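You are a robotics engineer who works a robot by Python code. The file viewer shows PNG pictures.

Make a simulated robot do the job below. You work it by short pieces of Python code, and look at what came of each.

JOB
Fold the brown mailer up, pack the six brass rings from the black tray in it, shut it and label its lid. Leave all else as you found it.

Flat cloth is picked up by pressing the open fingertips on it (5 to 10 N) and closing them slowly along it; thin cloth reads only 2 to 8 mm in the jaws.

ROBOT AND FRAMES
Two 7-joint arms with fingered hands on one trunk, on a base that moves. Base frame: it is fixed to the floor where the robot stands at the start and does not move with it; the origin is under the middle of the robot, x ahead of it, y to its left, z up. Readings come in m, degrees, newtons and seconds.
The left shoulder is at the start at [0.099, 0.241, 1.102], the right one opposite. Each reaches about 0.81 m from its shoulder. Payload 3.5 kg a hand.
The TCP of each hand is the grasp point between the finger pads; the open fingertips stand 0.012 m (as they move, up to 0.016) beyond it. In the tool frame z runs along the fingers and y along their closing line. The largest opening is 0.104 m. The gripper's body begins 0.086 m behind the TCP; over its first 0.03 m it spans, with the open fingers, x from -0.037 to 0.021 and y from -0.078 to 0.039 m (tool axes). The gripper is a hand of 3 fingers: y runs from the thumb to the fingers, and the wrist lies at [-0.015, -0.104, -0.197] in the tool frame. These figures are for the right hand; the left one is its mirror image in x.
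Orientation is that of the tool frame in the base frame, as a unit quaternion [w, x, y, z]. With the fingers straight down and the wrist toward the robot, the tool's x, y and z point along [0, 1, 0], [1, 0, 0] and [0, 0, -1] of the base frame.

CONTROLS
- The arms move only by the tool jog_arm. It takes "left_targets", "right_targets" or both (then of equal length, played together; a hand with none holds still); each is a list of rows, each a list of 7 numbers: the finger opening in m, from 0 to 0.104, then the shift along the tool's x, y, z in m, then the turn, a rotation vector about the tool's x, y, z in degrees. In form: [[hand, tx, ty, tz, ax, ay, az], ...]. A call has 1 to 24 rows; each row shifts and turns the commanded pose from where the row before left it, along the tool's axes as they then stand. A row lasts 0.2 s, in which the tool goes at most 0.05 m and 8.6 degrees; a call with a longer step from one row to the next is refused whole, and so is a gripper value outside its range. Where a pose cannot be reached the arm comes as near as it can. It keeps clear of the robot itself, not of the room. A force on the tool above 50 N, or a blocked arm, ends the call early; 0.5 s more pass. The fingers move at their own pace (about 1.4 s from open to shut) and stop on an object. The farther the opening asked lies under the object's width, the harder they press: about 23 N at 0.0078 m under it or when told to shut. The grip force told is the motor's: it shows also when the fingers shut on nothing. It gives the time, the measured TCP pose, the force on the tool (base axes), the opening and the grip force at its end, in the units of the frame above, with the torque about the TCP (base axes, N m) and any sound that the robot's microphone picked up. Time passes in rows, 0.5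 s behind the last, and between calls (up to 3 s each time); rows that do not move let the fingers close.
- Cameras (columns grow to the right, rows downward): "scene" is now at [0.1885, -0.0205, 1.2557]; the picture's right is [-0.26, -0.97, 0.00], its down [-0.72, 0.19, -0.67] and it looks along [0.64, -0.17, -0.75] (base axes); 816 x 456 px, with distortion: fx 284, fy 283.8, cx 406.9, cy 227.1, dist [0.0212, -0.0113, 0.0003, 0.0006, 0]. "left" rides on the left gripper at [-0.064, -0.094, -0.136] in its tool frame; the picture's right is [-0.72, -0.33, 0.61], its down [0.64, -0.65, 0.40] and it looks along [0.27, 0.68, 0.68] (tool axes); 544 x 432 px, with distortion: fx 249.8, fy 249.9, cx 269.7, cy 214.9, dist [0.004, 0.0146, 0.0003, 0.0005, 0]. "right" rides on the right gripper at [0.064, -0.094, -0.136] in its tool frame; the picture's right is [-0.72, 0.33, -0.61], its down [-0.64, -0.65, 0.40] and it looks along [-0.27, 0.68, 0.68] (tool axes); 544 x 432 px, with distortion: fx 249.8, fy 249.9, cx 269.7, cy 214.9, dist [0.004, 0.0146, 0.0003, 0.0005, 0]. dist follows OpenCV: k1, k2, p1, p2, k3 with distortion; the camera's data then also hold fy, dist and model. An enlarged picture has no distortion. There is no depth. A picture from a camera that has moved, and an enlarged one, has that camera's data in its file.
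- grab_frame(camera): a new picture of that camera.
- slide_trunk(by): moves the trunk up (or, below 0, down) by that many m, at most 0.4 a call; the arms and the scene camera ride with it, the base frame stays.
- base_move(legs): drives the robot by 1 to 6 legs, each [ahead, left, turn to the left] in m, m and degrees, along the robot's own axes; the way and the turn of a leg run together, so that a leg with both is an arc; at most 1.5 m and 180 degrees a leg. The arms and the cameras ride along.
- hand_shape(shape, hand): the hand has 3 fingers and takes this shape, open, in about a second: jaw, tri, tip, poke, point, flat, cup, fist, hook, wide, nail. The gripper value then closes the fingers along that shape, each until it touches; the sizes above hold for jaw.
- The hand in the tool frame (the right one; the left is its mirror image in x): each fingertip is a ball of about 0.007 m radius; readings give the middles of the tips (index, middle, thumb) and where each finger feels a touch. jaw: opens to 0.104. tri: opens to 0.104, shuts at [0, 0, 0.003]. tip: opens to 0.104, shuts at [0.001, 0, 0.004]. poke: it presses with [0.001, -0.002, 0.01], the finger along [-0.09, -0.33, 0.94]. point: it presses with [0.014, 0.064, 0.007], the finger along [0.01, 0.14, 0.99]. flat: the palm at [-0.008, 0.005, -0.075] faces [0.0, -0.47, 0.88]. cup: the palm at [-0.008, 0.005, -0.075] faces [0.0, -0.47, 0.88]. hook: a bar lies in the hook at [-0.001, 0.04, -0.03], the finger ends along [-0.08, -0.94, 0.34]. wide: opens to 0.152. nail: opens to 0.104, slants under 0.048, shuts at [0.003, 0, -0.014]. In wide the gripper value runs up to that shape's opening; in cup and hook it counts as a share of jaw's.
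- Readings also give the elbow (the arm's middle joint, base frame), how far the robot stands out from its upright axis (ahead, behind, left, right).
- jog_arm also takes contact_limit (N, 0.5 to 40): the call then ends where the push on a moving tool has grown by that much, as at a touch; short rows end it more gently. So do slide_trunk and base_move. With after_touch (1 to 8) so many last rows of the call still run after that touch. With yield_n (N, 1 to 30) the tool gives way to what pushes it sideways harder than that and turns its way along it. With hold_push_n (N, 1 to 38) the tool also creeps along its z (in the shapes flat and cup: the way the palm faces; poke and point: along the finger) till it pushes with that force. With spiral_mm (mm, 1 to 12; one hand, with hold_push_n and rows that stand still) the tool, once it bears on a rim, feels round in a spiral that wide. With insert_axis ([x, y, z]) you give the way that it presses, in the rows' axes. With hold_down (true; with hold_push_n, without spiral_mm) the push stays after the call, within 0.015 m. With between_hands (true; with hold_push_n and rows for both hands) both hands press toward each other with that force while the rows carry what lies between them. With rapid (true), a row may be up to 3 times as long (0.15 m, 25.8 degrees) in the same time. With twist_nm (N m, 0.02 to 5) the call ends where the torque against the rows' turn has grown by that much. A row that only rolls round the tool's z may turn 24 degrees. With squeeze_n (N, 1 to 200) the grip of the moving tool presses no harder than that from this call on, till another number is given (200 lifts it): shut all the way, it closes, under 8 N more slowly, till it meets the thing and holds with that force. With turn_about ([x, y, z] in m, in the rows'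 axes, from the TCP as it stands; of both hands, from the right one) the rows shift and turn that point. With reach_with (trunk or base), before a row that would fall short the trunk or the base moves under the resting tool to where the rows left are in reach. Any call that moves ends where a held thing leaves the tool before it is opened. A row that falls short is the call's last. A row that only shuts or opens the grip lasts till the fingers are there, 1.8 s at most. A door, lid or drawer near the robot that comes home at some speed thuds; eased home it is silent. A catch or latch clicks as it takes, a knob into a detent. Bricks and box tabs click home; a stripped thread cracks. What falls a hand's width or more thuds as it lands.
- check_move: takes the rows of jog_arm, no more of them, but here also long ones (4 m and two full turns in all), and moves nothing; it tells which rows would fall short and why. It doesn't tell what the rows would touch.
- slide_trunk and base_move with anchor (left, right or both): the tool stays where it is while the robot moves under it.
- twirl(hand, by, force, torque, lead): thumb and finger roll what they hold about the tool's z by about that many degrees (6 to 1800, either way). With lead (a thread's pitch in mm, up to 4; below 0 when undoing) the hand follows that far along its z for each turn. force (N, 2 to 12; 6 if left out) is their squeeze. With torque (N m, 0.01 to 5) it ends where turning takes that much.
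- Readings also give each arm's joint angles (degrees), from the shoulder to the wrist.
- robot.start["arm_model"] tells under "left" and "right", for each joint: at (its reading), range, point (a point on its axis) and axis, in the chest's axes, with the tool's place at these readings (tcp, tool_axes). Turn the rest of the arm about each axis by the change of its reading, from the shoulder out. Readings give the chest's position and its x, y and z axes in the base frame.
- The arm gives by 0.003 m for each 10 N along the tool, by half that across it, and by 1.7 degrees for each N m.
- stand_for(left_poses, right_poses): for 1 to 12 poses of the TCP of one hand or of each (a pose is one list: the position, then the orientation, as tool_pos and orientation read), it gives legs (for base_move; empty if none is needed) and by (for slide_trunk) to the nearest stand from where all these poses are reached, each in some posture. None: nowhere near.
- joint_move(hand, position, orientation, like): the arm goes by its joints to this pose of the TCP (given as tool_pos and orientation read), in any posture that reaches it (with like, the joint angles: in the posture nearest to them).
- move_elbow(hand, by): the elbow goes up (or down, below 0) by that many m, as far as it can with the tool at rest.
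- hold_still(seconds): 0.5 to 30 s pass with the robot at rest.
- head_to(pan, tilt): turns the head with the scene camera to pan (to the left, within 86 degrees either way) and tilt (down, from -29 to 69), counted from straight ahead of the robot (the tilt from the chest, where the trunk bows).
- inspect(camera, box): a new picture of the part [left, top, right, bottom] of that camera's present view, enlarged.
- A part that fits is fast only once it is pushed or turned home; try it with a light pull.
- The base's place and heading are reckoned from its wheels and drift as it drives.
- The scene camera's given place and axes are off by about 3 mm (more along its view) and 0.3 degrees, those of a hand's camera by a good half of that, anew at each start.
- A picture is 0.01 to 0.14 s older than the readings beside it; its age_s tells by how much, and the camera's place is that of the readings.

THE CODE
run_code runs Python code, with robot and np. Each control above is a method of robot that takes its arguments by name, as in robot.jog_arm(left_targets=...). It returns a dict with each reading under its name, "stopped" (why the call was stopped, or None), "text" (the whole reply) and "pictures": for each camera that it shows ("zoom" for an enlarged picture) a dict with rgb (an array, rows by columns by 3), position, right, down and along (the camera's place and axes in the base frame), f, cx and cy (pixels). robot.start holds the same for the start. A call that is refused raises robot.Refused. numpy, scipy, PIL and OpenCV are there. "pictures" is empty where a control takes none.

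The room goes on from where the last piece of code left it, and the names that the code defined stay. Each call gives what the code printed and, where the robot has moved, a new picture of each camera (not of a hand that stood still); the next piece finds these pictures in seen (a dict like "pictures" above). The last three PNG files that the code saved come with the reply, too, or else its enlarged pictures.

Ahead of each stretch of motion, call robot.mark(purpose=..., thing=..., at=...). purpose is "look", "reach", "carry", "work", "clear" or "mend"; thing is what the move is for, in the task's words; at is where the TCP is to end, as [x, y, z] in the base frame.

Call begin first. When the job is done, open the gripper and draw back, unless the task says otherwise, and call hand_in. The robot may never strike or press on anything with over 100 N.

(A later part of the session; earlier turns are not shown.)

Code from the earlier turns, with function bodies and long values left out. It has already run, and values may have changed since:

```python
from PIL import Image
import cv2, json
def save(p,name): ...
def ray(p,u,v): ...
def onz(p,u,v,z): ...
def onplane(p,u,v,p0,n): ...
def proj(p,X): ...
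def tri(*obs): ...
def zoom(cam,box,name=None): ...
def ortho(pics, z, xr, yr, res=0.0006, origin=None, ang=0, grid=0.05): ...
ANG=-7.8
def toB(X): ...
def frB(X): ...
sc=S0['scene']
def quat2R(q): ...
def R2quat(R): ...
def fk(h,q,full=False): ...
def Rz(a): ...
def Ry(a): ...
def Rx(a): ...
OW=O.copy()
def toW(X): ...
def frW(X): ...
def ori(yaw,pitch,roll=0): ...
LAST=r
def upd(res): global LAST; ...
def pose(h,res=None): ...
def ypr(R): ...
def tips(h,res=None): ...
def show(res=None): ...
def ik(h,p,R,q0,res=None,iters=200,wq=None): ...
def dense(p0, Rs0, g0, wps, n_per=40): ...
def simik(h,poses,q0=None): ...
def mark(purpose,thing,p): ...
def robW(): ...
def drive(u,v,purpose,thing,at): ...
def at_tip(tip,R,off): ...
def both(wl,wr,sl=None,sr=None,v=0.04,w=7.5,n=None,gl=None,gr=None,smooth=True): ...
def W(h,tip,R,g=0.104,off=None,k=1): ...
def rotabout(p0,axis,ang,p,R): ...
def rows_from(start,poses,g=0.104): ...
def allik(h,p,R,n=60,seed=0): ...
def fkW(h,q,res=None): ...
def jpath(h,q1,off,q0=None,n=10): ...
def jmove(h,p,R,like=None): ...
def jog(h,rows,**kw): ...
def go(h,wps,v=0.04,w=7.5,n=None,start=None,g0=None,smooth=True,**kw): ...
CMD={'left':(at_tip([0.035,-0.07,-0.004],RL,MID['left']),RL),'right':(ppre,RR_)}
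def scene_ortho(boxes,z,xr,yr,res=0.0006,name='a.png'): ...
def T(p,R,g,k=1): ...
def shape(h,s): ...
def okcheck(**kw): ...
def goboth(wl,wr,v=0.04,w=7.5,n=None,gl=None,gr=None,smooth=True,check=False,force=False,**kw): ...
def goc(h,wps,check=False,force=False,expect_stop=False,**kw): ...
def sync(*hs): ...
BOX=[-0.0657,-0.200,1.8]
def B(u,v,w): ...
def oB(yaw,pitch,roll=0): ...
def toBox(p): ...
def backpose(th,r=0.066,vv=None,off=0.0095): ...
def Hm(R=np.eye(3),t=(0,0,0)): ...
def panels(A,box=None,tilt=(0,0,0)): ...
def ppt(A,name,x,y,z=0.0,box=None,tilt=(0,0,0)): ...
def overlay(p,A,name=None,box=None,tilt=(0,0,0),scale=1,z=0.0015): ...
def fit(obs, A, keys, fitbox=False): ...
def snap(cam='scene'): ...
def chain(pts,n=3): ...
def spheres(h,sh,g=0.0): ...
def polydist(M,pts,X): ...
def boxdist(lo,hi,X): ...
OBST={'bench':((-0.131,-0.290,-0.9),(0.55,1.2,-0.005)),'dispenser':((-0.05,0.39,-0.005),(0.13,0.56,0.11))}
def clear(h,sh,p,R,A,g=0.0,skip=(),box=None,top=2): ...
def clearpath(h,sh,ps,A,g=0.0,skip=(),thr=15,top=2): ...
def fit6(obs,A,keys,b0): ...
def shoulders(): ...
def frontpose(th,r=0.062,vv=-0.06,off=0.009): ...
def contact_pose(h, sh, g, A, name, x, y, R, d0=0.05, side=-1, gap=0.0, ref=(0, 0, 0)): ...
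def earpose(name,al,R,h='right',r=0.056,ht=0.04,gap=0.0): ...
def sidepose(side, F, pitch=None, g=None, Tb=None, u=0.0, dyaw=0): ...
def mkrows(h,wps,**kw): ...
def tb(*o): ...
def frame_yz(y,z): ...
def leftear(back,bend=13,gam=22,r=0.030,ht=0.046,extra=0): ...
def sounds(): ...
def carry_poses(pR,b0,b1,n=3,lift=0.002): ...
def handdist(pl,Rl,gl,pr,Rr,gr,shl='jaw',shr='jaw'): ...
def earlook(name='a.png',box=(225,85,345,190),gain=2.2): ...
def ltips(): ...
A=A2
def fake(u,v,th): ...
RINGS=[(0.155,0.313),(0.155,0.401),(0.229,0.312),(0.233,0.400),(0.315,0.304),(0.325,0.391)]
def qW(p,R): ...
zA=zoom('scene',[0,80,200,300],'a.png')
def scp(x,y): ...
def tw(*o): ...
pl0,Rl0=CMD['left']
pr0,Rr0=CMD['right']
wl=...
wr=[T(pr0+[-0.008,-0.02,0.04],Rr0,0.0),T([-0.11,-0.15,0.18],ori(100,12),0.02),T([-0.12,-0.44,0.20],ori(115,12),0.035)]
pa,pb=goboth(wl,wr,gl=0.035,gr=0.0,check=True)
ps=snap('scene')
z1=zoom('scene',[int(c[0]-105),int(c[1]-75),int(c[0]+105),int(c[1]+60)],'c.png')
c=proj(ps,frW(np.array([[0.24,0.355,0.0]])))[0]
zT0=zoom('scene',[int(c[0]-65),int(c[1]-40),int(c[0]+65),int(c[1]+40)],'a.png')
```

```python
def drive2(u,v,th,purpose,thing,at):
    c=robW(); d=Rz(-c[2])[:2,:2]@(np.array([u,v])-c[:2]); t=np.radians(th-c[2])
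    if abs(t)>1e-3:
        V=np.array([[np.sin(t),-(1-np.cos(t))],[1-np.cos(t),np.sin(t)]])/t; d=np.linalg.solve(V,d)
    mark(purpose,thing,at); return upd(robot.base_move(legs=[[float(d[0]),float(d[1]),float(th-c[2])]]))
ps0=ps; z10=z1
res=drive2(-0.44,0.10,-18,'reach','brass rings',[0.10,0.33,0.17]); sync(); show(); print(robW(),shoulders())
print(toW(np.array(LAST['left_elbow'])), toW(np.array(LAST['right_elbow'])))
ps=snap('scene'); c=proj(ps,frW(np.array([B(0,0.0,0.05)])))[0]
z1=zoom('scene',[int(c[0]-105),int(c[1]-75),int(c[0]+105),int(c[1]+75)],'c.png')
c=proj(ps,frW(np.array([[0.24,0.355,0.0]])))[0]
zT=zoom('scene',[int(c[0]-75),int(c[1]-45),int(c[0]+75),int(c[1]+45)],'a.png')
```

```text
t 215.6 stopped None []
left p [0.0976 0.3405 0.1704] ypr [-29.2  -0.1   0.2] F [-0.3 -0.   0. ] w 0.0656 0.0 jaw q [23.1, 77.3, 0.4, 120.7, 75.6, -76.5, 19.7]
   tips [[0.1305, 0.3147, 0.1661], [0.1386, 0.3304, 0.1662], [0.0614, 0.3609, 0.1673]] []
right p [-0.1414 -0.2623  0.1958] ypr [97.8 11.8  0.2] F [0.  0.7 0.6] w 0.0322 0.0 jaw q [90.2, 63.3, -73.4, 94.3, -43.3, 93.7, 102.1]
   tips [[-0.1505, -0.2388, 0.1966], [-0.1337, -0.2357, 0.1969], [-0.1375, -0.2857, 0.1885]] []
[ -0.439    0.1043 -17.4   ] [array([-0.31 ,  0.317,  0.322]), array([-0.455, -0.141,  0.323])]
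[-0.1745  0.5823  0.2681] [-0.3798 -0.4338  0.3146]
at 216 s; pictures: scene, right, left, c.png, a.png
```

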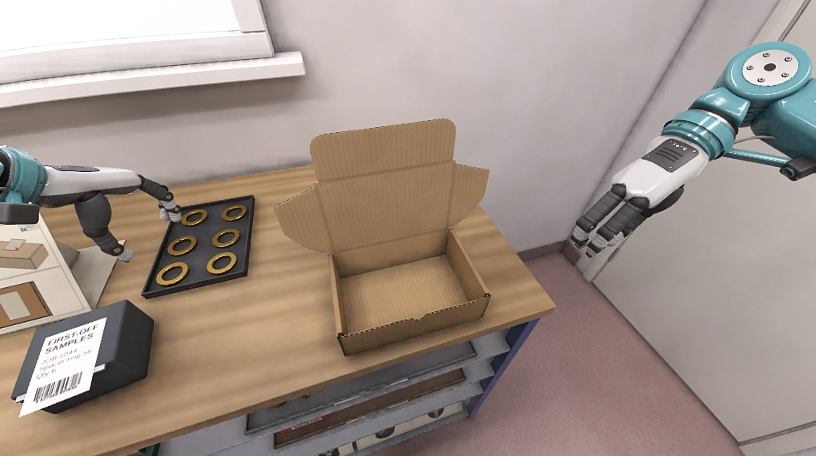

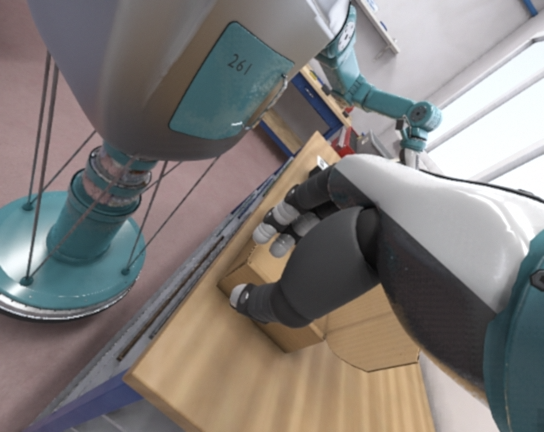

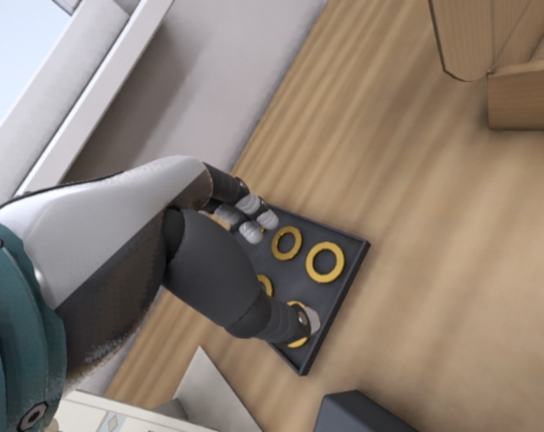

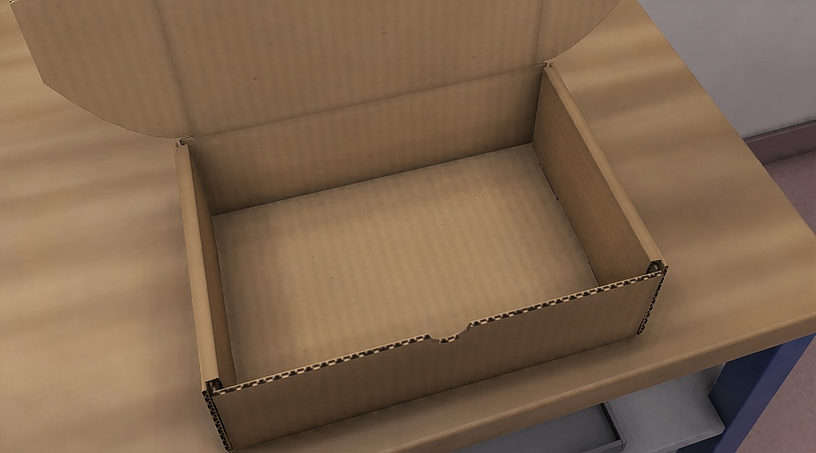

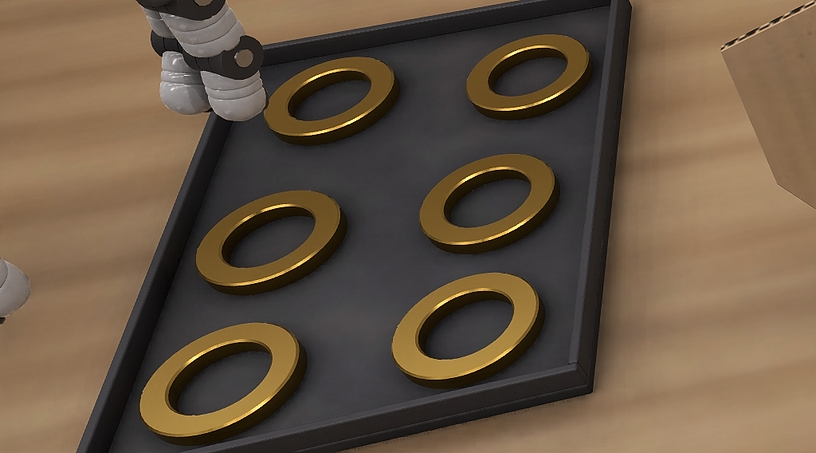

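```python
zT=zoom('scene',[int(c[0]-80),int(c[1]-50),int(c[0]+80),int(c[1]+58)])
zL=zoom('left',[235,195,385,385],'l.png')
def ringfit(p,c0,z,R=0.028,res=0.0002,dbg=False):
    im=ortho([p],OW[2]+z,(c0[0]-0.04,c0[0]+0.04),(c0[1]-0.04,c0[1]+0.04),res=res,origin=OW,ang=ANG,grid=0).astype(float)
    s=(im[...,0]-im[...,2]); m=(s>0.6*np.percentile(s,88))&(im[...,0]>0.6*np.percentile(im[...,0],88))&(im[...,2]<0.62*im[...,0])
    n=m.shape[0]; yy,xx=np.mgrid[-150:151,-150:151]; rr=np.hypot(xx,yy)*res
    k=((rr<R)&(rr>0.018))*1.0-((rr>=R)&(rr<R+0.002))*1.0-((rr<=0.018)&(rr>0.015))*1.0
    sc_=cv2.filter2D(m.astype(np.float32),-1,k.astype(np.float32),borderType=cv2.BORDER_CONSTANT)
    i,j=np.unravel_index(sc_.argmax(),sc_.shape)
    out=np.array([c0[0]+0.04-i*res,c0[1]+0.04-j*res])
    if dbg:
        v=np.ascontiguousarray(im.astype(np.uint8)); cv2.circle(v,(int(j),int(i)),int(R/res),(0,255,0),1); cv2.circle(v,(int(j),int(i)),int(0.018/res),(0,255,0),1); return out,v[:400,:400]
    return out
for z in (0.002,0.006,0.010):
    print(z,'scene',[ringfit(zT,r,z).round(4).tolist() for r in RINGS])
    print(z,'left ',[ringfit(zL,r,z).round(4).tolist() for r in (RINGS[0],RINGS[2])],'old',[ringfit(zT0,r,z).round(4).tolist() for r in (RINGS[0],RINGS[3],RINGS[5])])
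ims=[ringfit(zT,r,0.006,dbg=True)[1] for r in RINGS[:3]]; ims2=[ringfit(zL,r,0.006,dbg=True)[1] for r in RINGS[:3]]
Image.fromarray(np.vstack([np.hstack(ims),np.hstack(ims2)])).save('a.png')
Image.fromarray(ortho([zT],OW[2]+0.012,(0.09,0.41),(0.24,0.47),res=0.0004,origin=OW,ang=ANG)).save('b.png')
```

```text
0.002 scene [[0.1716, 0.3228], [0.172, 0.4144], [0.2478, 0.323], [0.2518, 0.4128], [0.3352, 0.3144], [0.3458, 0.405]]
0.002 left  [[0.1708, 0.3176], [0.2468, 0.3174]] old [[0.1706, 0.3244], [0.2508, 0.4142], [0.345, 0.4064]]
0.006 scene [[0.1678, 0.3206], [0.1682, 0.4116], [0.2434, 0.3208], [0.2474, 0.41], [0.3302, 0.3124], [0.3406, 0.4024]]
0.006 left  [[0.1682, 0.3178], [0.2434, 0.3176]] old [[0.1662, 0.3202], [0.2458, 0.4094], [0.3392, 0.4018]]
0.01 scene [[0.1638, 0.3184], [0.1644, 0.4086], [0.2388, 0.3188], [0.2428, 0.4072], [0.325, 0.3104], [0.3354, 0.3996]]
0.01 left  [[0.1658, 0.3178], [0.24, 0.3176]] old [[0.1618, 0.316], [0.2408, 0.4046], [0.3334, 0.397]]
at 216 s; pictures: l.png, a.png, b.png
```

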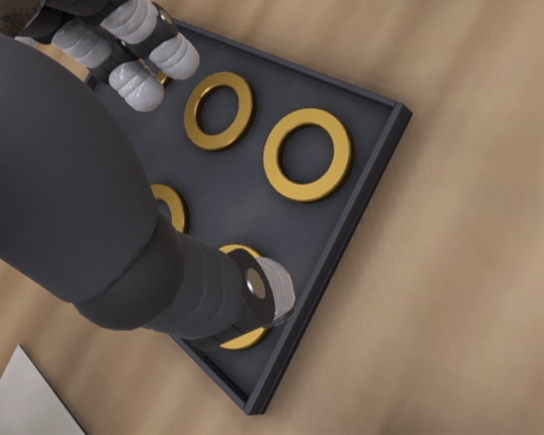

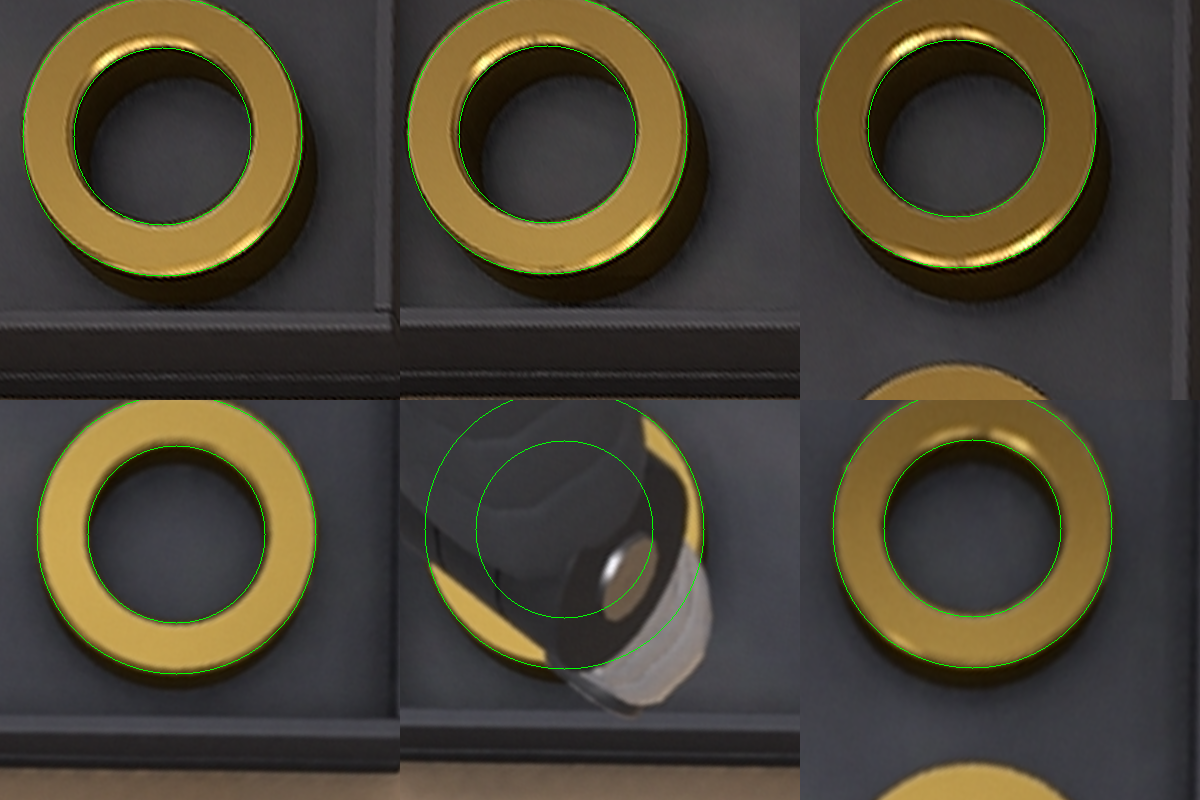

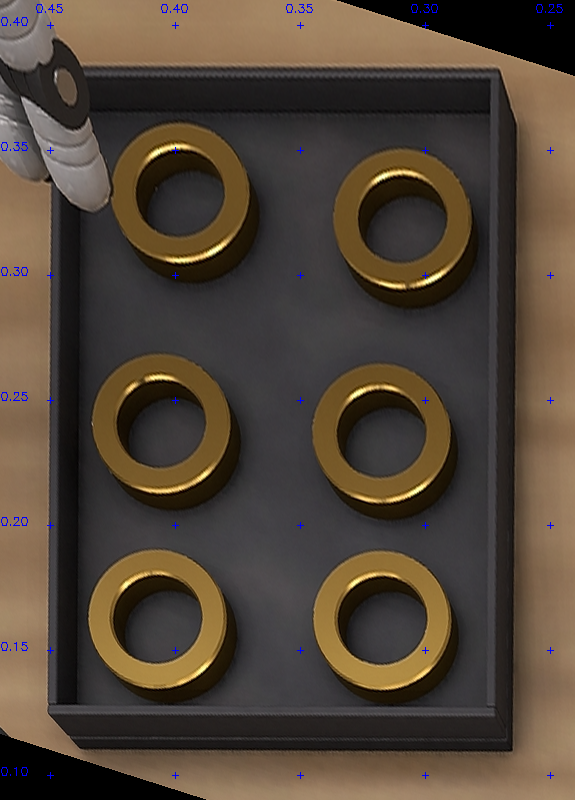

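```python
RINGS=np.array([(0.168,0.318),(0.1685,0.409),(0.2434,0.318),(0.2475,0.4072),(0.3302,0.3096),(0.3406,0.3996)])
TRAY=(0.128,0.380,0.271,0.445)
def ringclear(i,yaw,rest,g=0.068):
    R=ori(yaw,0); out=[]
    for t,r in (((-0.0075,g/2+0.007,0),0.007),((0.0095,g/2+0.007,0),0.007),((-0.0015,-g/2-0.008,0),0.0075)):
        q=RINGS[i]+(R@np.array(t))[:2]
        out.append(min(q[0]-TRAY[0],TRAY[1]-q[0],q[1]-TRAY[2],TRAY[3]-q[1])-r)
        out+= [np.linalg.norm(q-RINGS[j])-0.028-r for j in rest if j!=i]
    return min(out)*1000
yaws=list(range(-70,51,10)); print('    ',yaws)
order=[4,2,0,5,3,1]
for k,i in enumerate(order):
    print(i,[int(round(ringclear(i,y,order[k:]))) for y in yaws])
order=[0,2,4,1,3,5]
for k,i in enumerate(order):
    print(i,[int(round(ringclear(i,y,order[k:]))) for y in yaws])
obs=[(z1,203,391,'sL',-0.08,0.078,-0.0015),(z1,226,452,'sL',-0.08,0.0,-0.0015),(z1,640,333,'sR',-0.08,0.0,-0.0015),(z1,667,268,'sR',-0.08,-0.078,-0.0015),(z1,175,140,'sL',0.0795,0.078,-0.0015),(z1,551,64,'sR',0.0795,-0.078,-0.0015),(z1,449,331,'front',-0.077,0,0)]
A2,bx=fit(obs,A,['front'],fitbox=True); BOX[:]=bx; A=A2
overlay(ps,A,'c.png',scale=2);
```

```text
[-70, -60, -50, -40, -30, -20, -10, 0, 10, 20, 30, 40, 50]
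4 [-9, -8, -5, 0, 3, 1, 1, 2, 1, 2, 4, 3, -2]
2 [-1, 1, 4, 8, 8, 2, -1, -2, 0, 4, 10, 11, 6]
0 [-1, 1, 4, -1, -5, -7, -9, -10, -9, -6, -3, 1, 6]
5 [-1, 2, -1, -5, -8, -9, -10, -9, -9, -9, -7, -4, 0]
3 [-9, -5, -1, 4, 10, 5, 2, 2, 4, 8, 2, -3, -7]
1 [-10, -7, -3, 0, -4, -7, -9, -9, -8, -6, -3, -5, -9]
0 [-1, 1, 4, -1, -5, -7, -9, -10, -9, -6, -3, 1, 6]
2 [-1, 1, 4, 8, 12, 10, 11, 11, 11, 13, 17, 11, 6]
4 [-9, -8, -5, 0, 3, 1, 1, 2, 1, 2, 4, 3, -2]
1 [-10, -7, -3, 0, -4, -7, -9, -9, -8, -6, -3, -5, -9]
3 [-9, -5, -1, 4, 11, 16, 17, 17, 14, 8, 2, -3, -7]
5 [-1, 2, -1, -5, -8, -9, -10, -9, -9, -9, -7, -4, 0]
{'front': 86.8, 'u_mm': -22.7, 'v_mm': -20.7, 'ang': -1.7} res [-0.6, -1.6, 1.2, -0.5, -0.6, 2.3, -0.6, -2.1, -0.8, 3.3, 1.7, -0.1, -0.0, 0.0]
at 216 s; pictures: c.png
```

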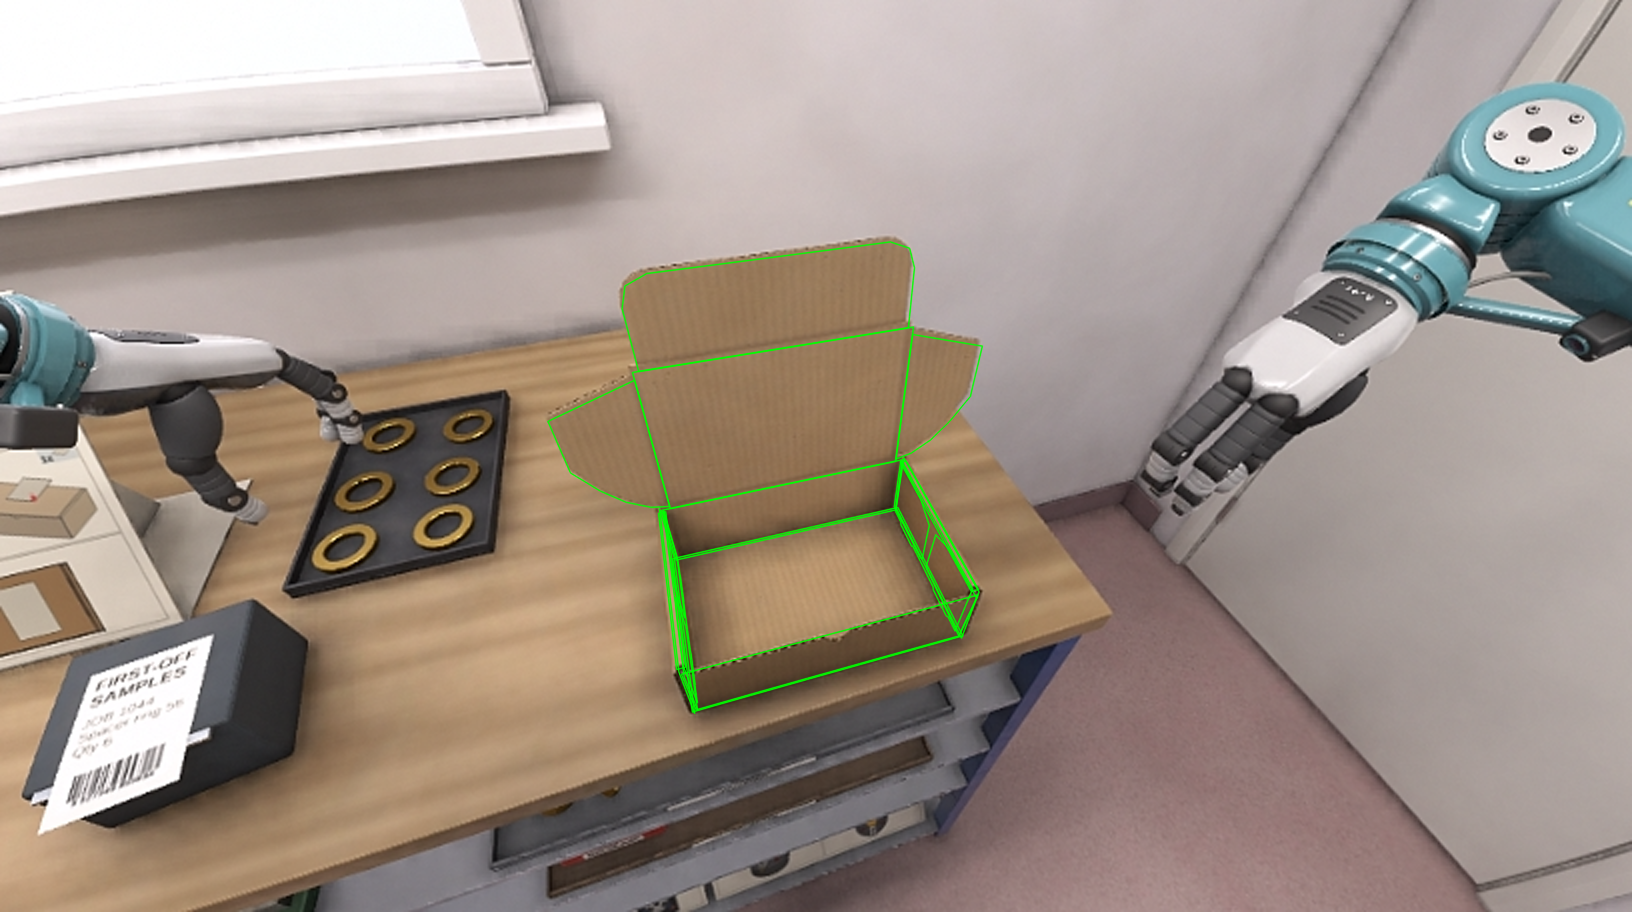

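```python
def ringpose(i,yaw,w,off=0.0):
    R=ori(yaw,0); return np.r_[RINGS[i],w]-R@np.array([0.0015,-off,0]),R
p,R=ringpose(2,-35,0.022)
mark('reach','brass ring',ringpose(2,-35,0.009)[0])
res=goc('left',[T(p+[-0.012,0.002,0.04],R,0.066),T(p,R,0.066,1.5)],g0=0.068); show()
print(toW(np.array(LAST['left_elbow'])))
zL=zoom('left',[200,170,370,370],'l.png')
print([ringfit(zL,RINGS[i],0.0055).round(4) for i in (2,)])
ps=snap('scene'); c=proj(ps,frW(np.array([[*RINGS[2],0.01]])))[0]; zoom('scene',[int(c[0]-45),int(c[1]-30),int(c[0]+45),int(c[1]+30)],'a.png');
```

```text
t 217.7 stopped None []
left p [0.2411 0.3168 0.0201] ypr [-35.1  -0.1  -0.2] F [-0.3  0.8 -0.9] w 0.0647 0.0 jaw q [45.6, 48.2, -24.8, 76.6, 61.6, -65.6, -12.6]
   tips [[0.2707, 0.2898, 0.0162], [0.2809, 0.3025, 0.0158], [0.2074, 0.3408, 0.0173]] []
right p [-0.1416 -0.2623  0.1957] ypr [97.8 11.8  0.2] F [-0.1  0.3  1. ] w 0.0322 0.0 jaw q [90.0, 63.3, -73.5, 94.3, -43.4, 93.6, 101.9]
   tips [[-0.1507, -0.2388, 0.1965], [-0.1339, -0.2357, 0.1968], [-0.1377, -0.2857, 0.1884]] []
[-0.098   0.4821  0.1765]
[array([0.241 , 0.3182])]
at 218 s; pictures: scene, left, l.png, a.png
```

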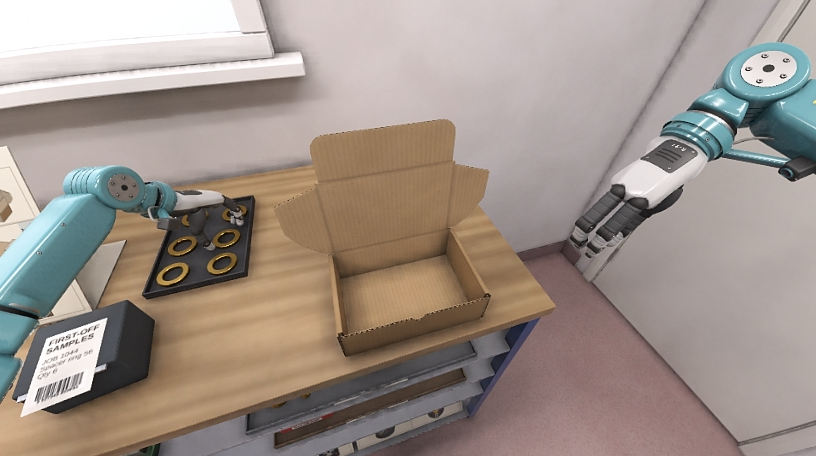

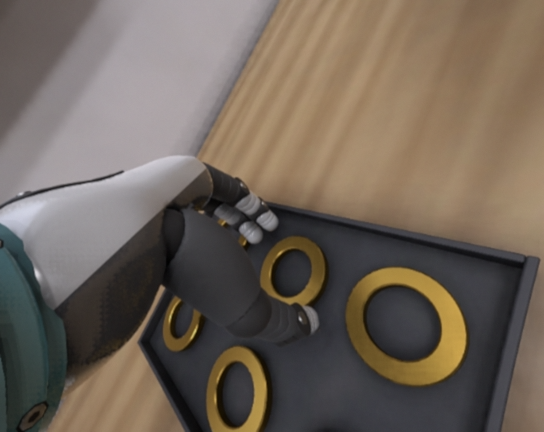

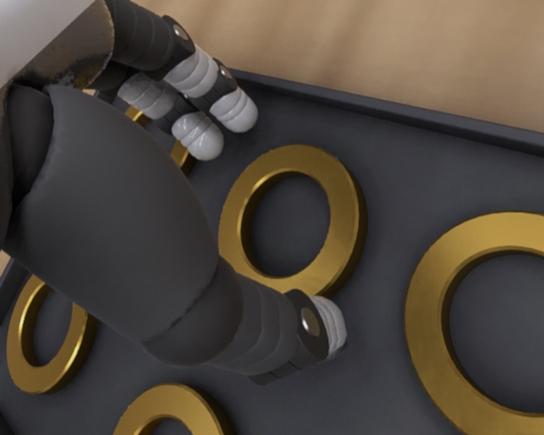

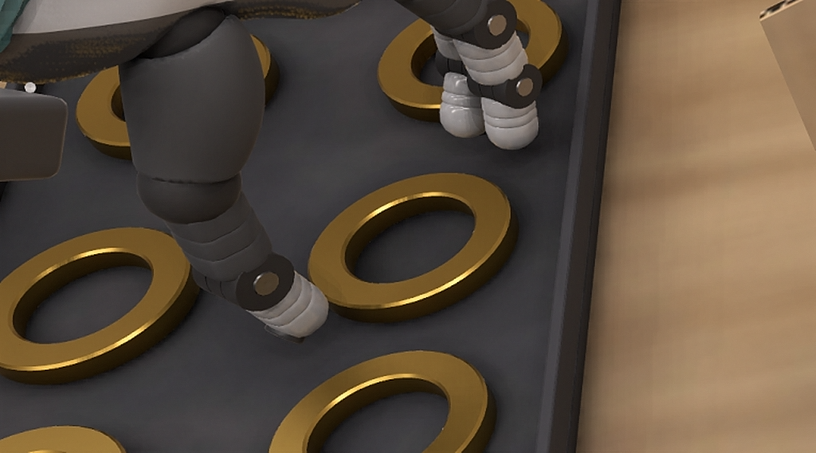

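```python
p0,R=CMD['left']
res=goc('left',[T(p0-[0,0,0.016],R,0.066)],n=6,g0=0.066,contact_limit=2.5,expect_stop=True); show()
print(res['text'][:300])
```

```text
t 219.4 stopped stopped in row 6 (left hand): the force on the tool changed by as much as was asked; the commanded pose now lies on the row's line, as far along as the tool got []
left p [0.2409 0.3178 0.012 ] ypr [-35.1  -0.1  -0.2] F [ 0.2 -0.3  0.8] w 0.0647 0.1 jaw q [45.0, 47.7, -24.9, 75.7, 61.4, -64.5, -13.2]
   tips [[0.2704, 0.2908, 0.0081], [0.28, 0.3037, 0.008], [0.2077, 0.3419, 0.0101]] [('left_touch', [None, [0.0096, 0.0398, 0.0116], None])]
right p [-0.1417 -0.2624  0.1957] ypr [97.8 11.8  0.2] F [ 0.2 -0.6 -0.7] w 0.0322 0.1 jaw q [90.0, 63.3, -73.5, 94.3, -43.4, 93.7, 101.9]
   tips [[-0.1508, -0.2388, 0.1965], [-0.134, -0.2357, 0.1968], [-0.1378, -0.2858, 0.1884]] []
time_s: 219.4
left_tool_pos: [0.9537, -0.0732, 0.9175]
left_orientation: [0.0, 0.917, 0.4, -0.002]
left_wrist_force: [0.2, -0.3, 0.8]
left_torque: [0.01, -0.07, 0.01]
left_gripper_width: 0.0647
left_finger_force: 0.1
left_shape: jaw
left_fingertips: [[-0.0051, 0.0397, 0.0039], [0.0109, 0.0402, 0.003
at 219 s; pictures: scene, left
```

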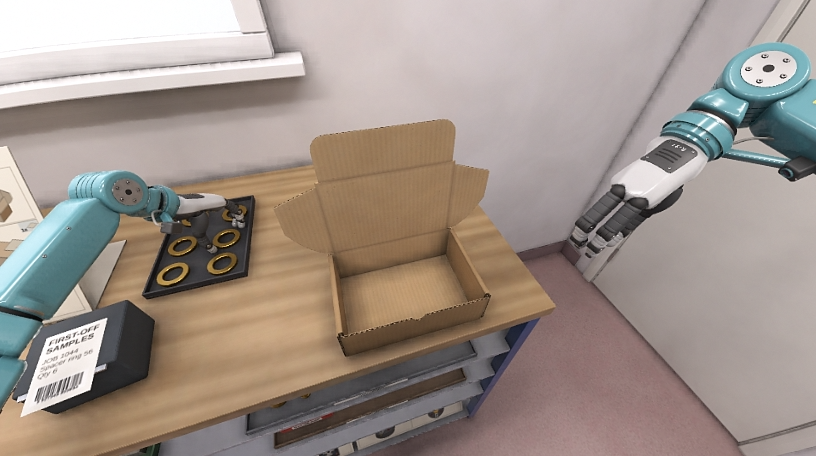

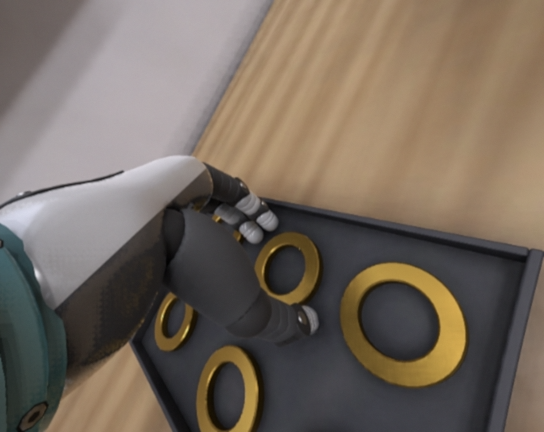

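```python
p0=CMD['left'][0]; Rg=ori(-35,1.5)
res=goc('left',[T(p0-[0,0,0.002],Rg,0.040)],n=1,g0=0.040,squeeze_n=12)
res=jog('left',[[0.04,0,0,0,0,0,0]]*2); show()
p1=p0+[-0.004,0,0.04]
mark('carry','brass ring',B(0.005,-0.04,0.012))
res=goc('left',[T(p0+[0,0,0.008],Rg,0.04,3),T(p1,Rg,0.04,1.5)],g0=0.04,expect_stop=True); show()
zoom('left',[200,170,370,370],'l.png');
ps=snap('scene'); c=proj(ps,frW(np.array([p1])))[0]; zoom('scene',[int(c[0]-45),int(c[1]-30),int(c[0]+45),int(c[1]+30)],'a.png');
```

```text
t 220.8 stopped None []
left p [0.2419 0.3155 0.0133] ypr [-35.    1.6   0.3] F [-1.1  0.5  5. ] w 0.0476 5.1 jaw q [43.5, 48.3, -24.3, 77.3, 61.3, -62.8, -12.8]
   tips [[0.264, 0.2927, 0.0105], [0.2738, 0.3062, 0.0096], [0.2144, 0.334, 0.0097]] [('left_mean force', [-1.31, 0.87, 5.18]), ('left_touch', [[-0.0043, 0.0258, 0.0062], [0.0114, 0.026, 0.006], [-0.0005, -0.0297, 0.0071]])]
right p [-0.1408 -0.2622  0.1954] ypr [97.8 11.8  0.2] F [-0.9 -0.6 -0.3] w 0.0322 0.1 jaw q [90.0, 63.3, -73.5, 94.3, -43.4, 93.6, 101.9]
   tips [[-0.1499, -0.2387, 0.1962], [-0.1331, -0.2356, 0.1965], [-0.1369, -0.2856, 0.1881]] [('right_mean force', [0.14, -0.06, 0.08])]
t 221.8 stopped stopped in row 2 (left hand): the held thing left the tool; the commanded pose is now the measured one []
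left p [0.2393 0.3163 0.0356] ypr [-35.2   1.4   0.1] F [0.2 0.5 0. ] w 0.035 10.4 jaw q [45.0, 49.6, -23.6, 79.8, 61.8, -66.1, -11.1]
   tips [[0.2539, 0.2985, 0.0325], [0.2681, 0.3097, 0.0327], [0.2221, 0.3283, 0.033]] []
right p [-0.1407 -0.2626  0.1951] ypr [97.8 11.8  0.2] F [ 0.3 -0.5  0.1] w 0.0322 0.1 jaw q [90.0, 63.3, -73.5, 94.3, -43.4, 93.7, 101.9]
   tips [[-0.1497, -0.2391, 0.1959], [-0.1329, -0.236, 0.1962], [-0.1368, -0.286, 0.1878]] []
at 222 s; pictures: scene, left, l.png, a.png
```

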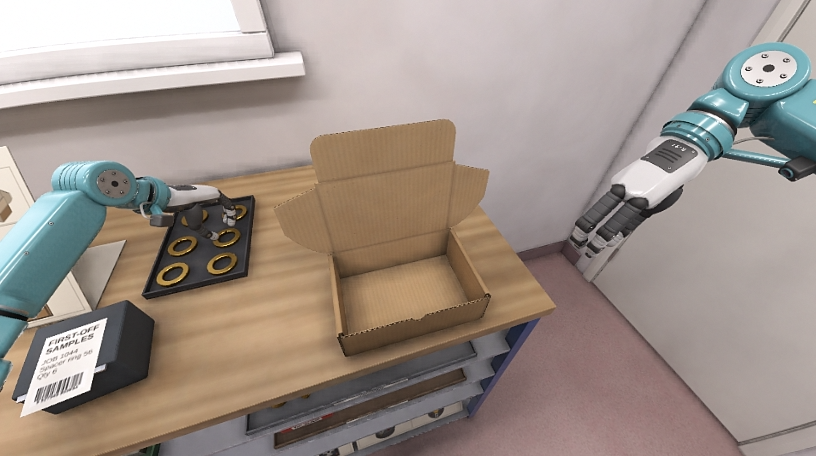

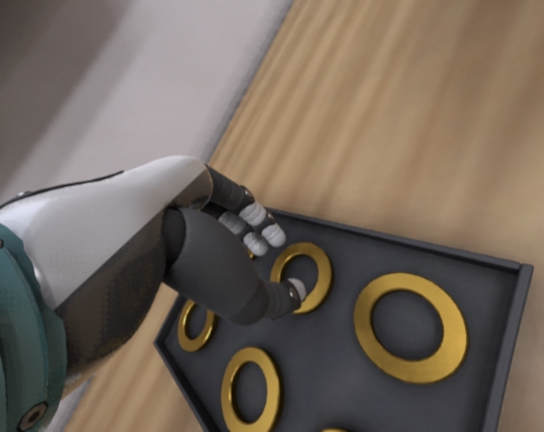

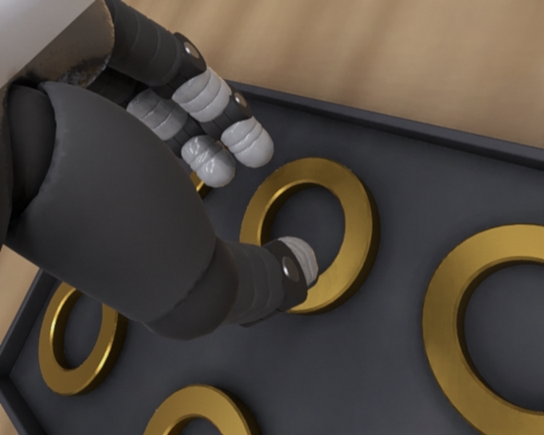

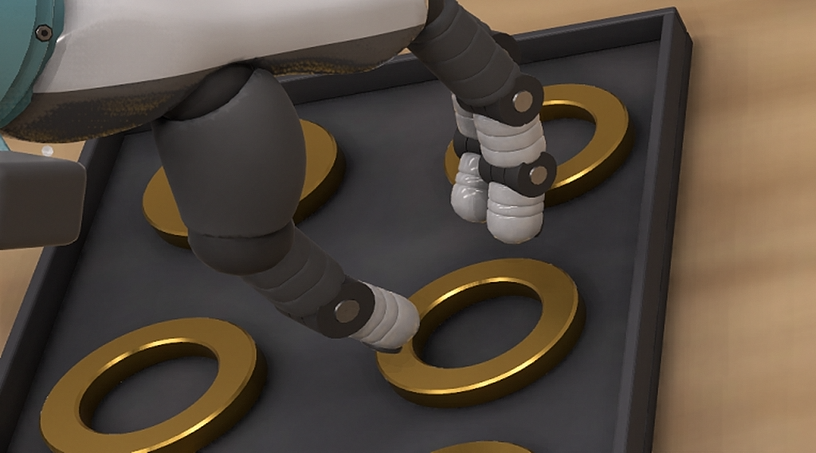

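```python
mark('mend','brass ring',pose('left')[0])
res=shape('left','nail'); sync('left'); show(); print(LAST['left_fingertips'])
zL=zoom('left',[180,150,370,370],'l.png');
print([ringfit(zL,RINGS[i],0.0065).round(4) for i in (2,)])
```

```text
t 222.7 stopped None []
left p [0.239  0.3165 0.0361] ypr [-35.2   1.5   0.2] F [-0.9 -0.1  0.3] w 0.0948 0.2 nail q [45.0, 49.6, -23.6, 79.8, 61.8, -66.1, -11.1]
   tips [[0.2819, 0.2844, 0.0345], [0.2399, 0.3267, 0.0801], [0.1912, 0.3489, 0.0327]] []
right p [-0.1411 -0.2627  0.1952] ypr [97.8 11.8  0.2] F [ 0.1  0.3 -0.1] w 0.0322 0.0 jaw q [90.0, 63.3, -73.5, 94.3, -43.4, 93.7, 101.9]
   tips [[-0.1501, -0.2391, 0.196], [-0.1333, -0.2361, 0.1963], [-0.1372, -0.2861, 0.1879]] []
[[-0.0015, 0.0535, 0.003], [0.0091, -0.004, -0.0441], [-0.001, -0.0578, 0.0019]]
[array([0.2436, 0.3184])]
at 223 s; pictures: scene, left, l.png
```

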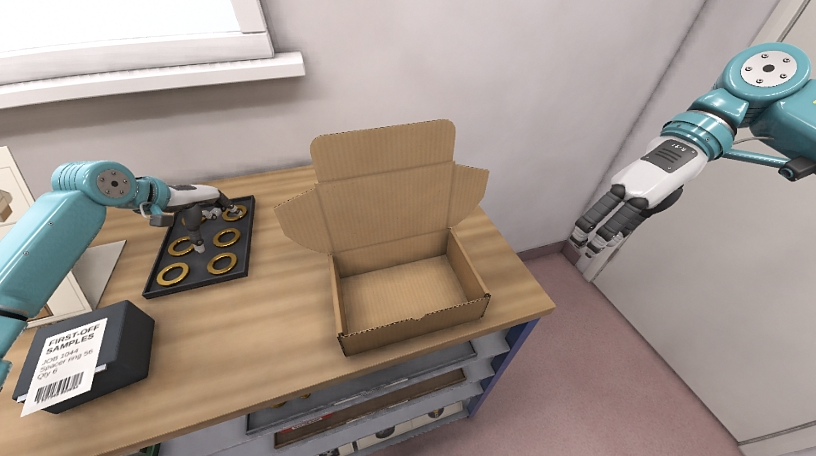

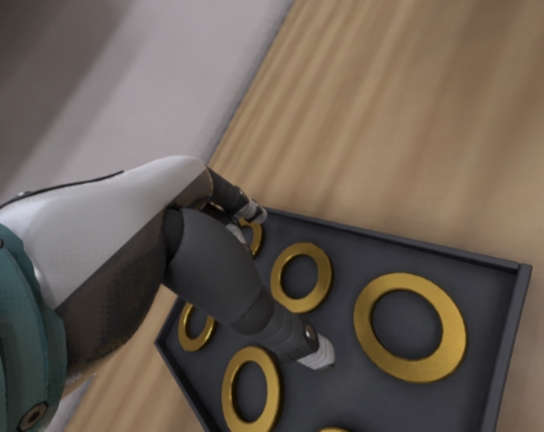

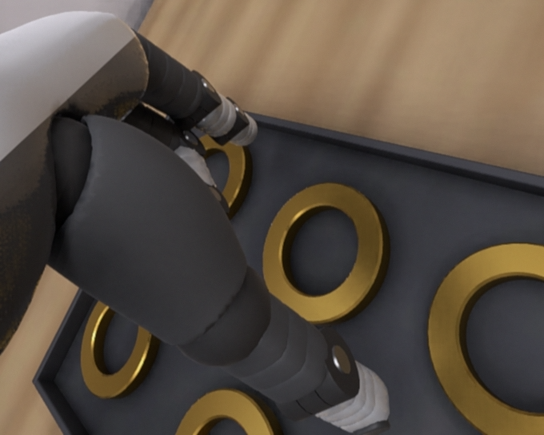

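```python
RINGS[2]=(0.2432,0.3183)
def bandpose(i,yaw,w,side=-1,off=(-0.003,0.0),pitch=0):
    R=ori(yaw,pitch); y=Rz(yaw)[:,0]
    return np.r_[RINGS[i],w]+side*0.023*y-R@np.array([off[0],off[1],0]),R
p,R=bandpose(2,-40,0.016)
mark('reach','brass ring',bandpose(2,-40,-0.005)[0])
res=goc('left',[T(p+[0,0,0.016],R,0.03,4),T(p,R,0.022,6)],n=6,g0=0.04); show(); print(LAST['left_fingertips'])
zL=zoom('left',[200,170,370,370],'l.png')
ps=snap('scene'); c=proj(ps,frW(np.array([p])))[0]; zoom('scene',[int(c[0]-45),int(c[1]-30),int(c[0]+45),int(c[1]+30)],'a.png');
```

```text
t 224.9 stopped None []
left p [0.2287 0.3353 0.0182] ypr [-40.    0.2  -0.1] F [-0.3 -0.   0.4] w 0.0264 2.6 nail q [42.2, 51.1, -22.5, 77.3, 67.6, -65.4, -20.3]
   tips [[0.2413, 0.3217, 0.0328], [0.2317, 0.3451, 0.0658], [0.2105, 0.348, 0.0331]] []
right p [-0.1411 -0.2627  0.1952] ypr [97.8 11.8  0.2] F [-0.6  0.3  0.6] w 0.0322 0.0 jaw q [90.0, 63.3, -73.5, 94.3, -43.4, 93.6, 101.9]
   tips [[-0.1501, -0.2391, 0.196], [-0.1333, -0.2361, 0.1963], [-0.1372, -0.2861, 0.1879]] []
[[-0.0024, 0.0185, -0.0145], [0.0093, -0.0038, -0.0476], [-0.002, -0.022, -0.015]]
at 225 s; pictures: scene, left, l.png, a.png
```

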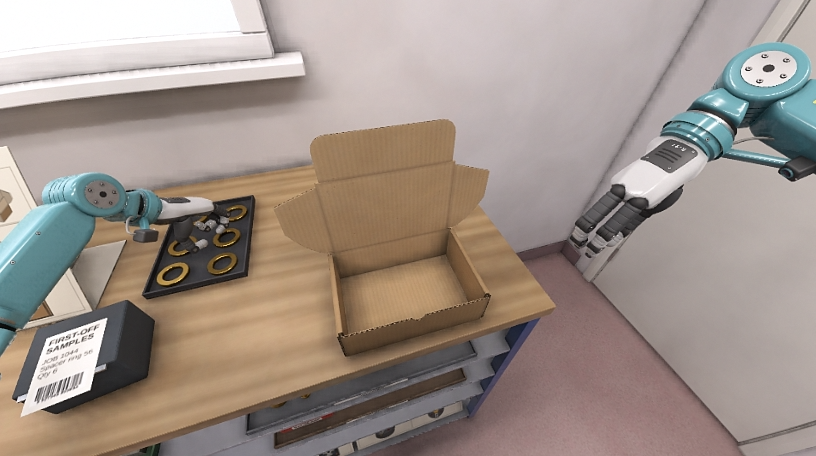

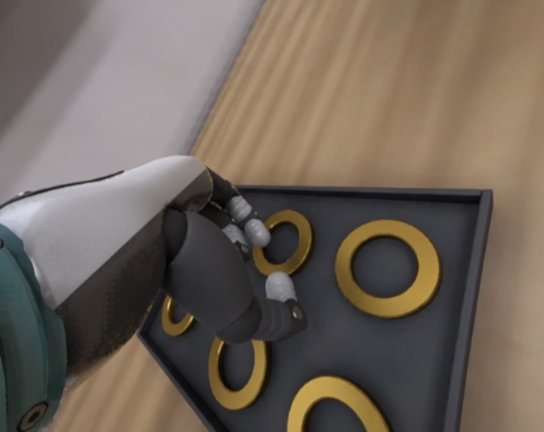

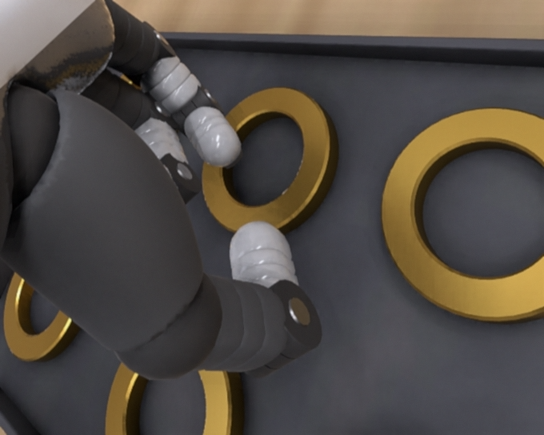

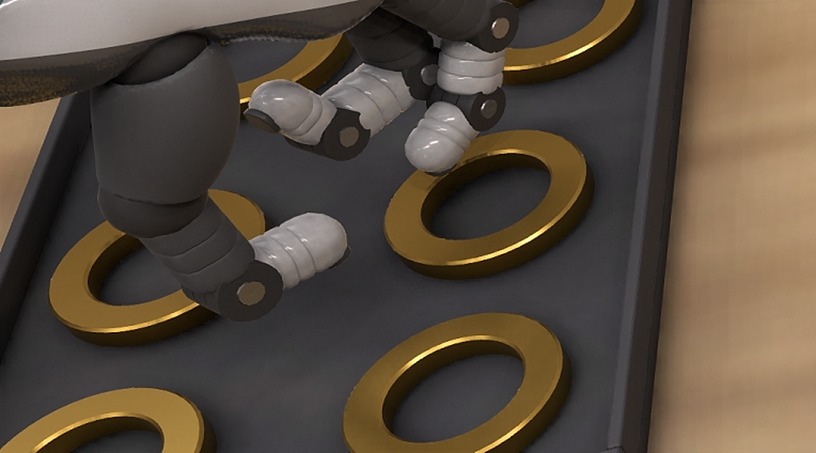

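```python
zS=zoom('scene',[int(c[0]-45),int(c[1]-30),int(c[0]+45),int(c[1]+30)])
p,R=pose('left')
def tool(*o):
    X,e=tri(*o); return (R.T@(toW(X)-p)).round(4),toW(X).round(4),e
print('thumb joint',tool((zS,252,292),(zL,300,311)))
print('thumb tip',tool((zS,322,238),(zL,259,250)))
print('idx tip',tool((zS,430,150),(zL,220,146)))
print('idx joint',tool((zS,487,108),(zL,208,96)))
for t in tips('left'): print(proj(zS,frW(t[None])).round(),proj(zL,frW(t[None])).round())
zoom('scene',[int(c[0]-25),int(c[1]-22),int(c[0]+25),int(c[1]+10)],'a.png');
```

```text
thumb joint (array([-0.0106, -0.0466, -0.0233]), array([0.1862, 0.3573, 0.0413]), [0.0006, 0.0006])
thumb tip (array([-0.0028, -0.0224, -0.0156]), array([0.2097, 0.3477, 0.0337]), [0.0002, 0.0002])
idx tip (array([-0.0049,  0.014 , -0.0171]), array([0.2362, 0.3226, 0.0353]), [0.0001, 0.0001])
idx joint (array([-0.0093,  0.0321, -0.0193]), array([0.2473, 0.3077, 0.0377]), [0.0001, 0.0001])
[[440. 144.]] [[215. 143.]]
[[288. 103.]] [[126. 188.]]
[[322. 238.]] [[257. 250.]]
at 225 s; pictures: a.png
```

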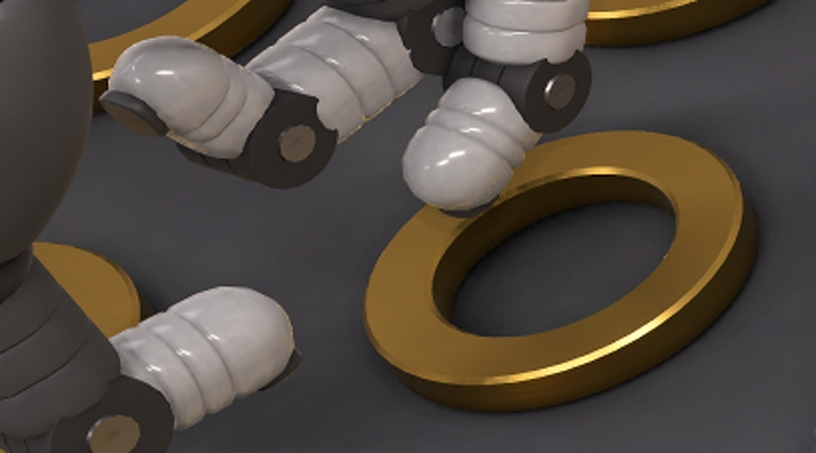

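```python
p,R=bandpose(2,-40,-0.004,off=(-0.0025,-0.0018))
res=goc('left',[T(p+[0,0,0.006],R,0.022),T(p-[0,0,0.008],R,0.022,3)],n=7,g0=0.022,contact_limit=3,expect_stop=True); show()
res=jog('left',[[0,0,0,0,0,0,0]],squeeze_n=8,hold_push_n=3); sync('left'); show(); print(LAST['left_fingertips'])
mark('carry','brass ring',B(0.005,-0.04,0.0))
res=jog('left',[[0,0,0,-0.008,0,0,0]]*4); sync('left'); show(); print(LAST['left_fingertips'],LAST['left_torque'])
zL=zoom('left',[200,170,370,370],'l.png')
p=pose('left')[0]; c=proj(ps,frW(np.array([p+[0.01,-0.01,0.01]])))[0]; zS=zoom('scene',[int(c[0]-35),int(c[1]-22),int(c[0]+35),int(c[1]+22)],'a.png');
```

```text
t 227.0 stopped stopped in row 7 (left hand): the force on the tool changed by as much as was asked; the commanded pose now lies on the row's line, as far along as the tool got []
left p [ 0.2278  0.3334 -0.0064] ypr [-40.    0.4  -0. ] F [-0.3  0.3  1.8] w 0.0224 0.1 nail q [40.6, 49.6, -22.9, 75.2, 67.0, -62.6, -22.0]
   tips [[0.2403, 0.3197, 0.0082], [0.2297, 0.3434, 0.0402], [0.2116, 0.3443, 0.0088]] [('left_touch', [[-0.0058, 0.0145, -0.0073], None, None])]
right p [-0.1413 -0.262   0.1965] ypr [97.8 11.8  0.2] F [ 0.1  0.  -0.5] w 0.0322 0.0 jaw q [90.0, 63.3, -73.5, 94.3, -43.4, 93.7, 101.9]
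   tips [[-0.1503, -0.2384, 0.1973], [-0.1335, -0.2354, 0.1976], [-0.1374, -0.2854, 0.1892]] []
t 229.1 stopped None []
left p [ 0.2283  0.334  -0.0065] ypr [-40.    0.4  -0. ] F [ 0.1 -0.2  4.3] w 0.0056 7.8 nail q [40.7, 49.5, -22.8, 74.8, 67.1, -62.5, -22.3]
   tips [[0.232, 0.3256, 0.0078], [0.2311, 0.3434, 0.0507], [0.2163, 0.3394, 0.0085]] [('left_touch', [[-0.0023, 0.0063, -0.0088], None, [-0.0019, -0.0071, -0.0138]])]
right p [-0.1412 -0.2621  0.1965] ypr [97.8 11.8  0.2] F [ 0.1 -0.5 -0.3] w 0.0322 0.1 jaw q [90.0, 63.3, -73.5, 94.3, -43.4, 93.6, 101.9]
   tips [[-0.1503, -0.2385, 0.1973], [-0.1335, -0.2355, 0.1976], [-0.1373, -0.2855, 0.1892]] []
[[-0.004, 0.0083, -0.0142], [0.009, -0.0035, -0.0572], [-0.0036, -0.0126, -0.0151]]
t 230.5 stopped None []
left p [0.228  0.3349 0.023 ] ypr [-40.    0.1  -0.1] F [ 0.2 -0.3 -1.1] w 0.0051 8.5 nail q [42.7, 51.3, -22.3, 77.9, 67.4, -66.4, -19.7]
   tips [[0.2307, 0.3268, 0.0354], [0.2321, 0.3433, 0.0806], [0.2162, 0.3417, 0.0385]] [('left_touch', [[-0.002, 0.003, -0.0083], None, [-0.0022, -0.007, -0.0103]])]
right p [-0.141  -0.262   0.1965] ypr [97.8 11.8  0.2] F [-0.   0.1 -0.2] w 0.0322 0.1 jaw q [90.0, 63.3, -73.5, 94.3, -43.4, 93.7, 101.9]
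   tips [[-0.15, -0.2384, 0.1973], [-0.1332, -0.2353, 0.1976], [-0.1371, -0.2853, 0.1892]] []
[[-0.0045, 0.0073, -0.0124], [0.0089, -0.0021, -0.0576], [-0.0024, -0.0133, -0.0155]] [0.0, -0.04, -0.04]
at 231 s; pictures: scene, left, l.png, a.png
```

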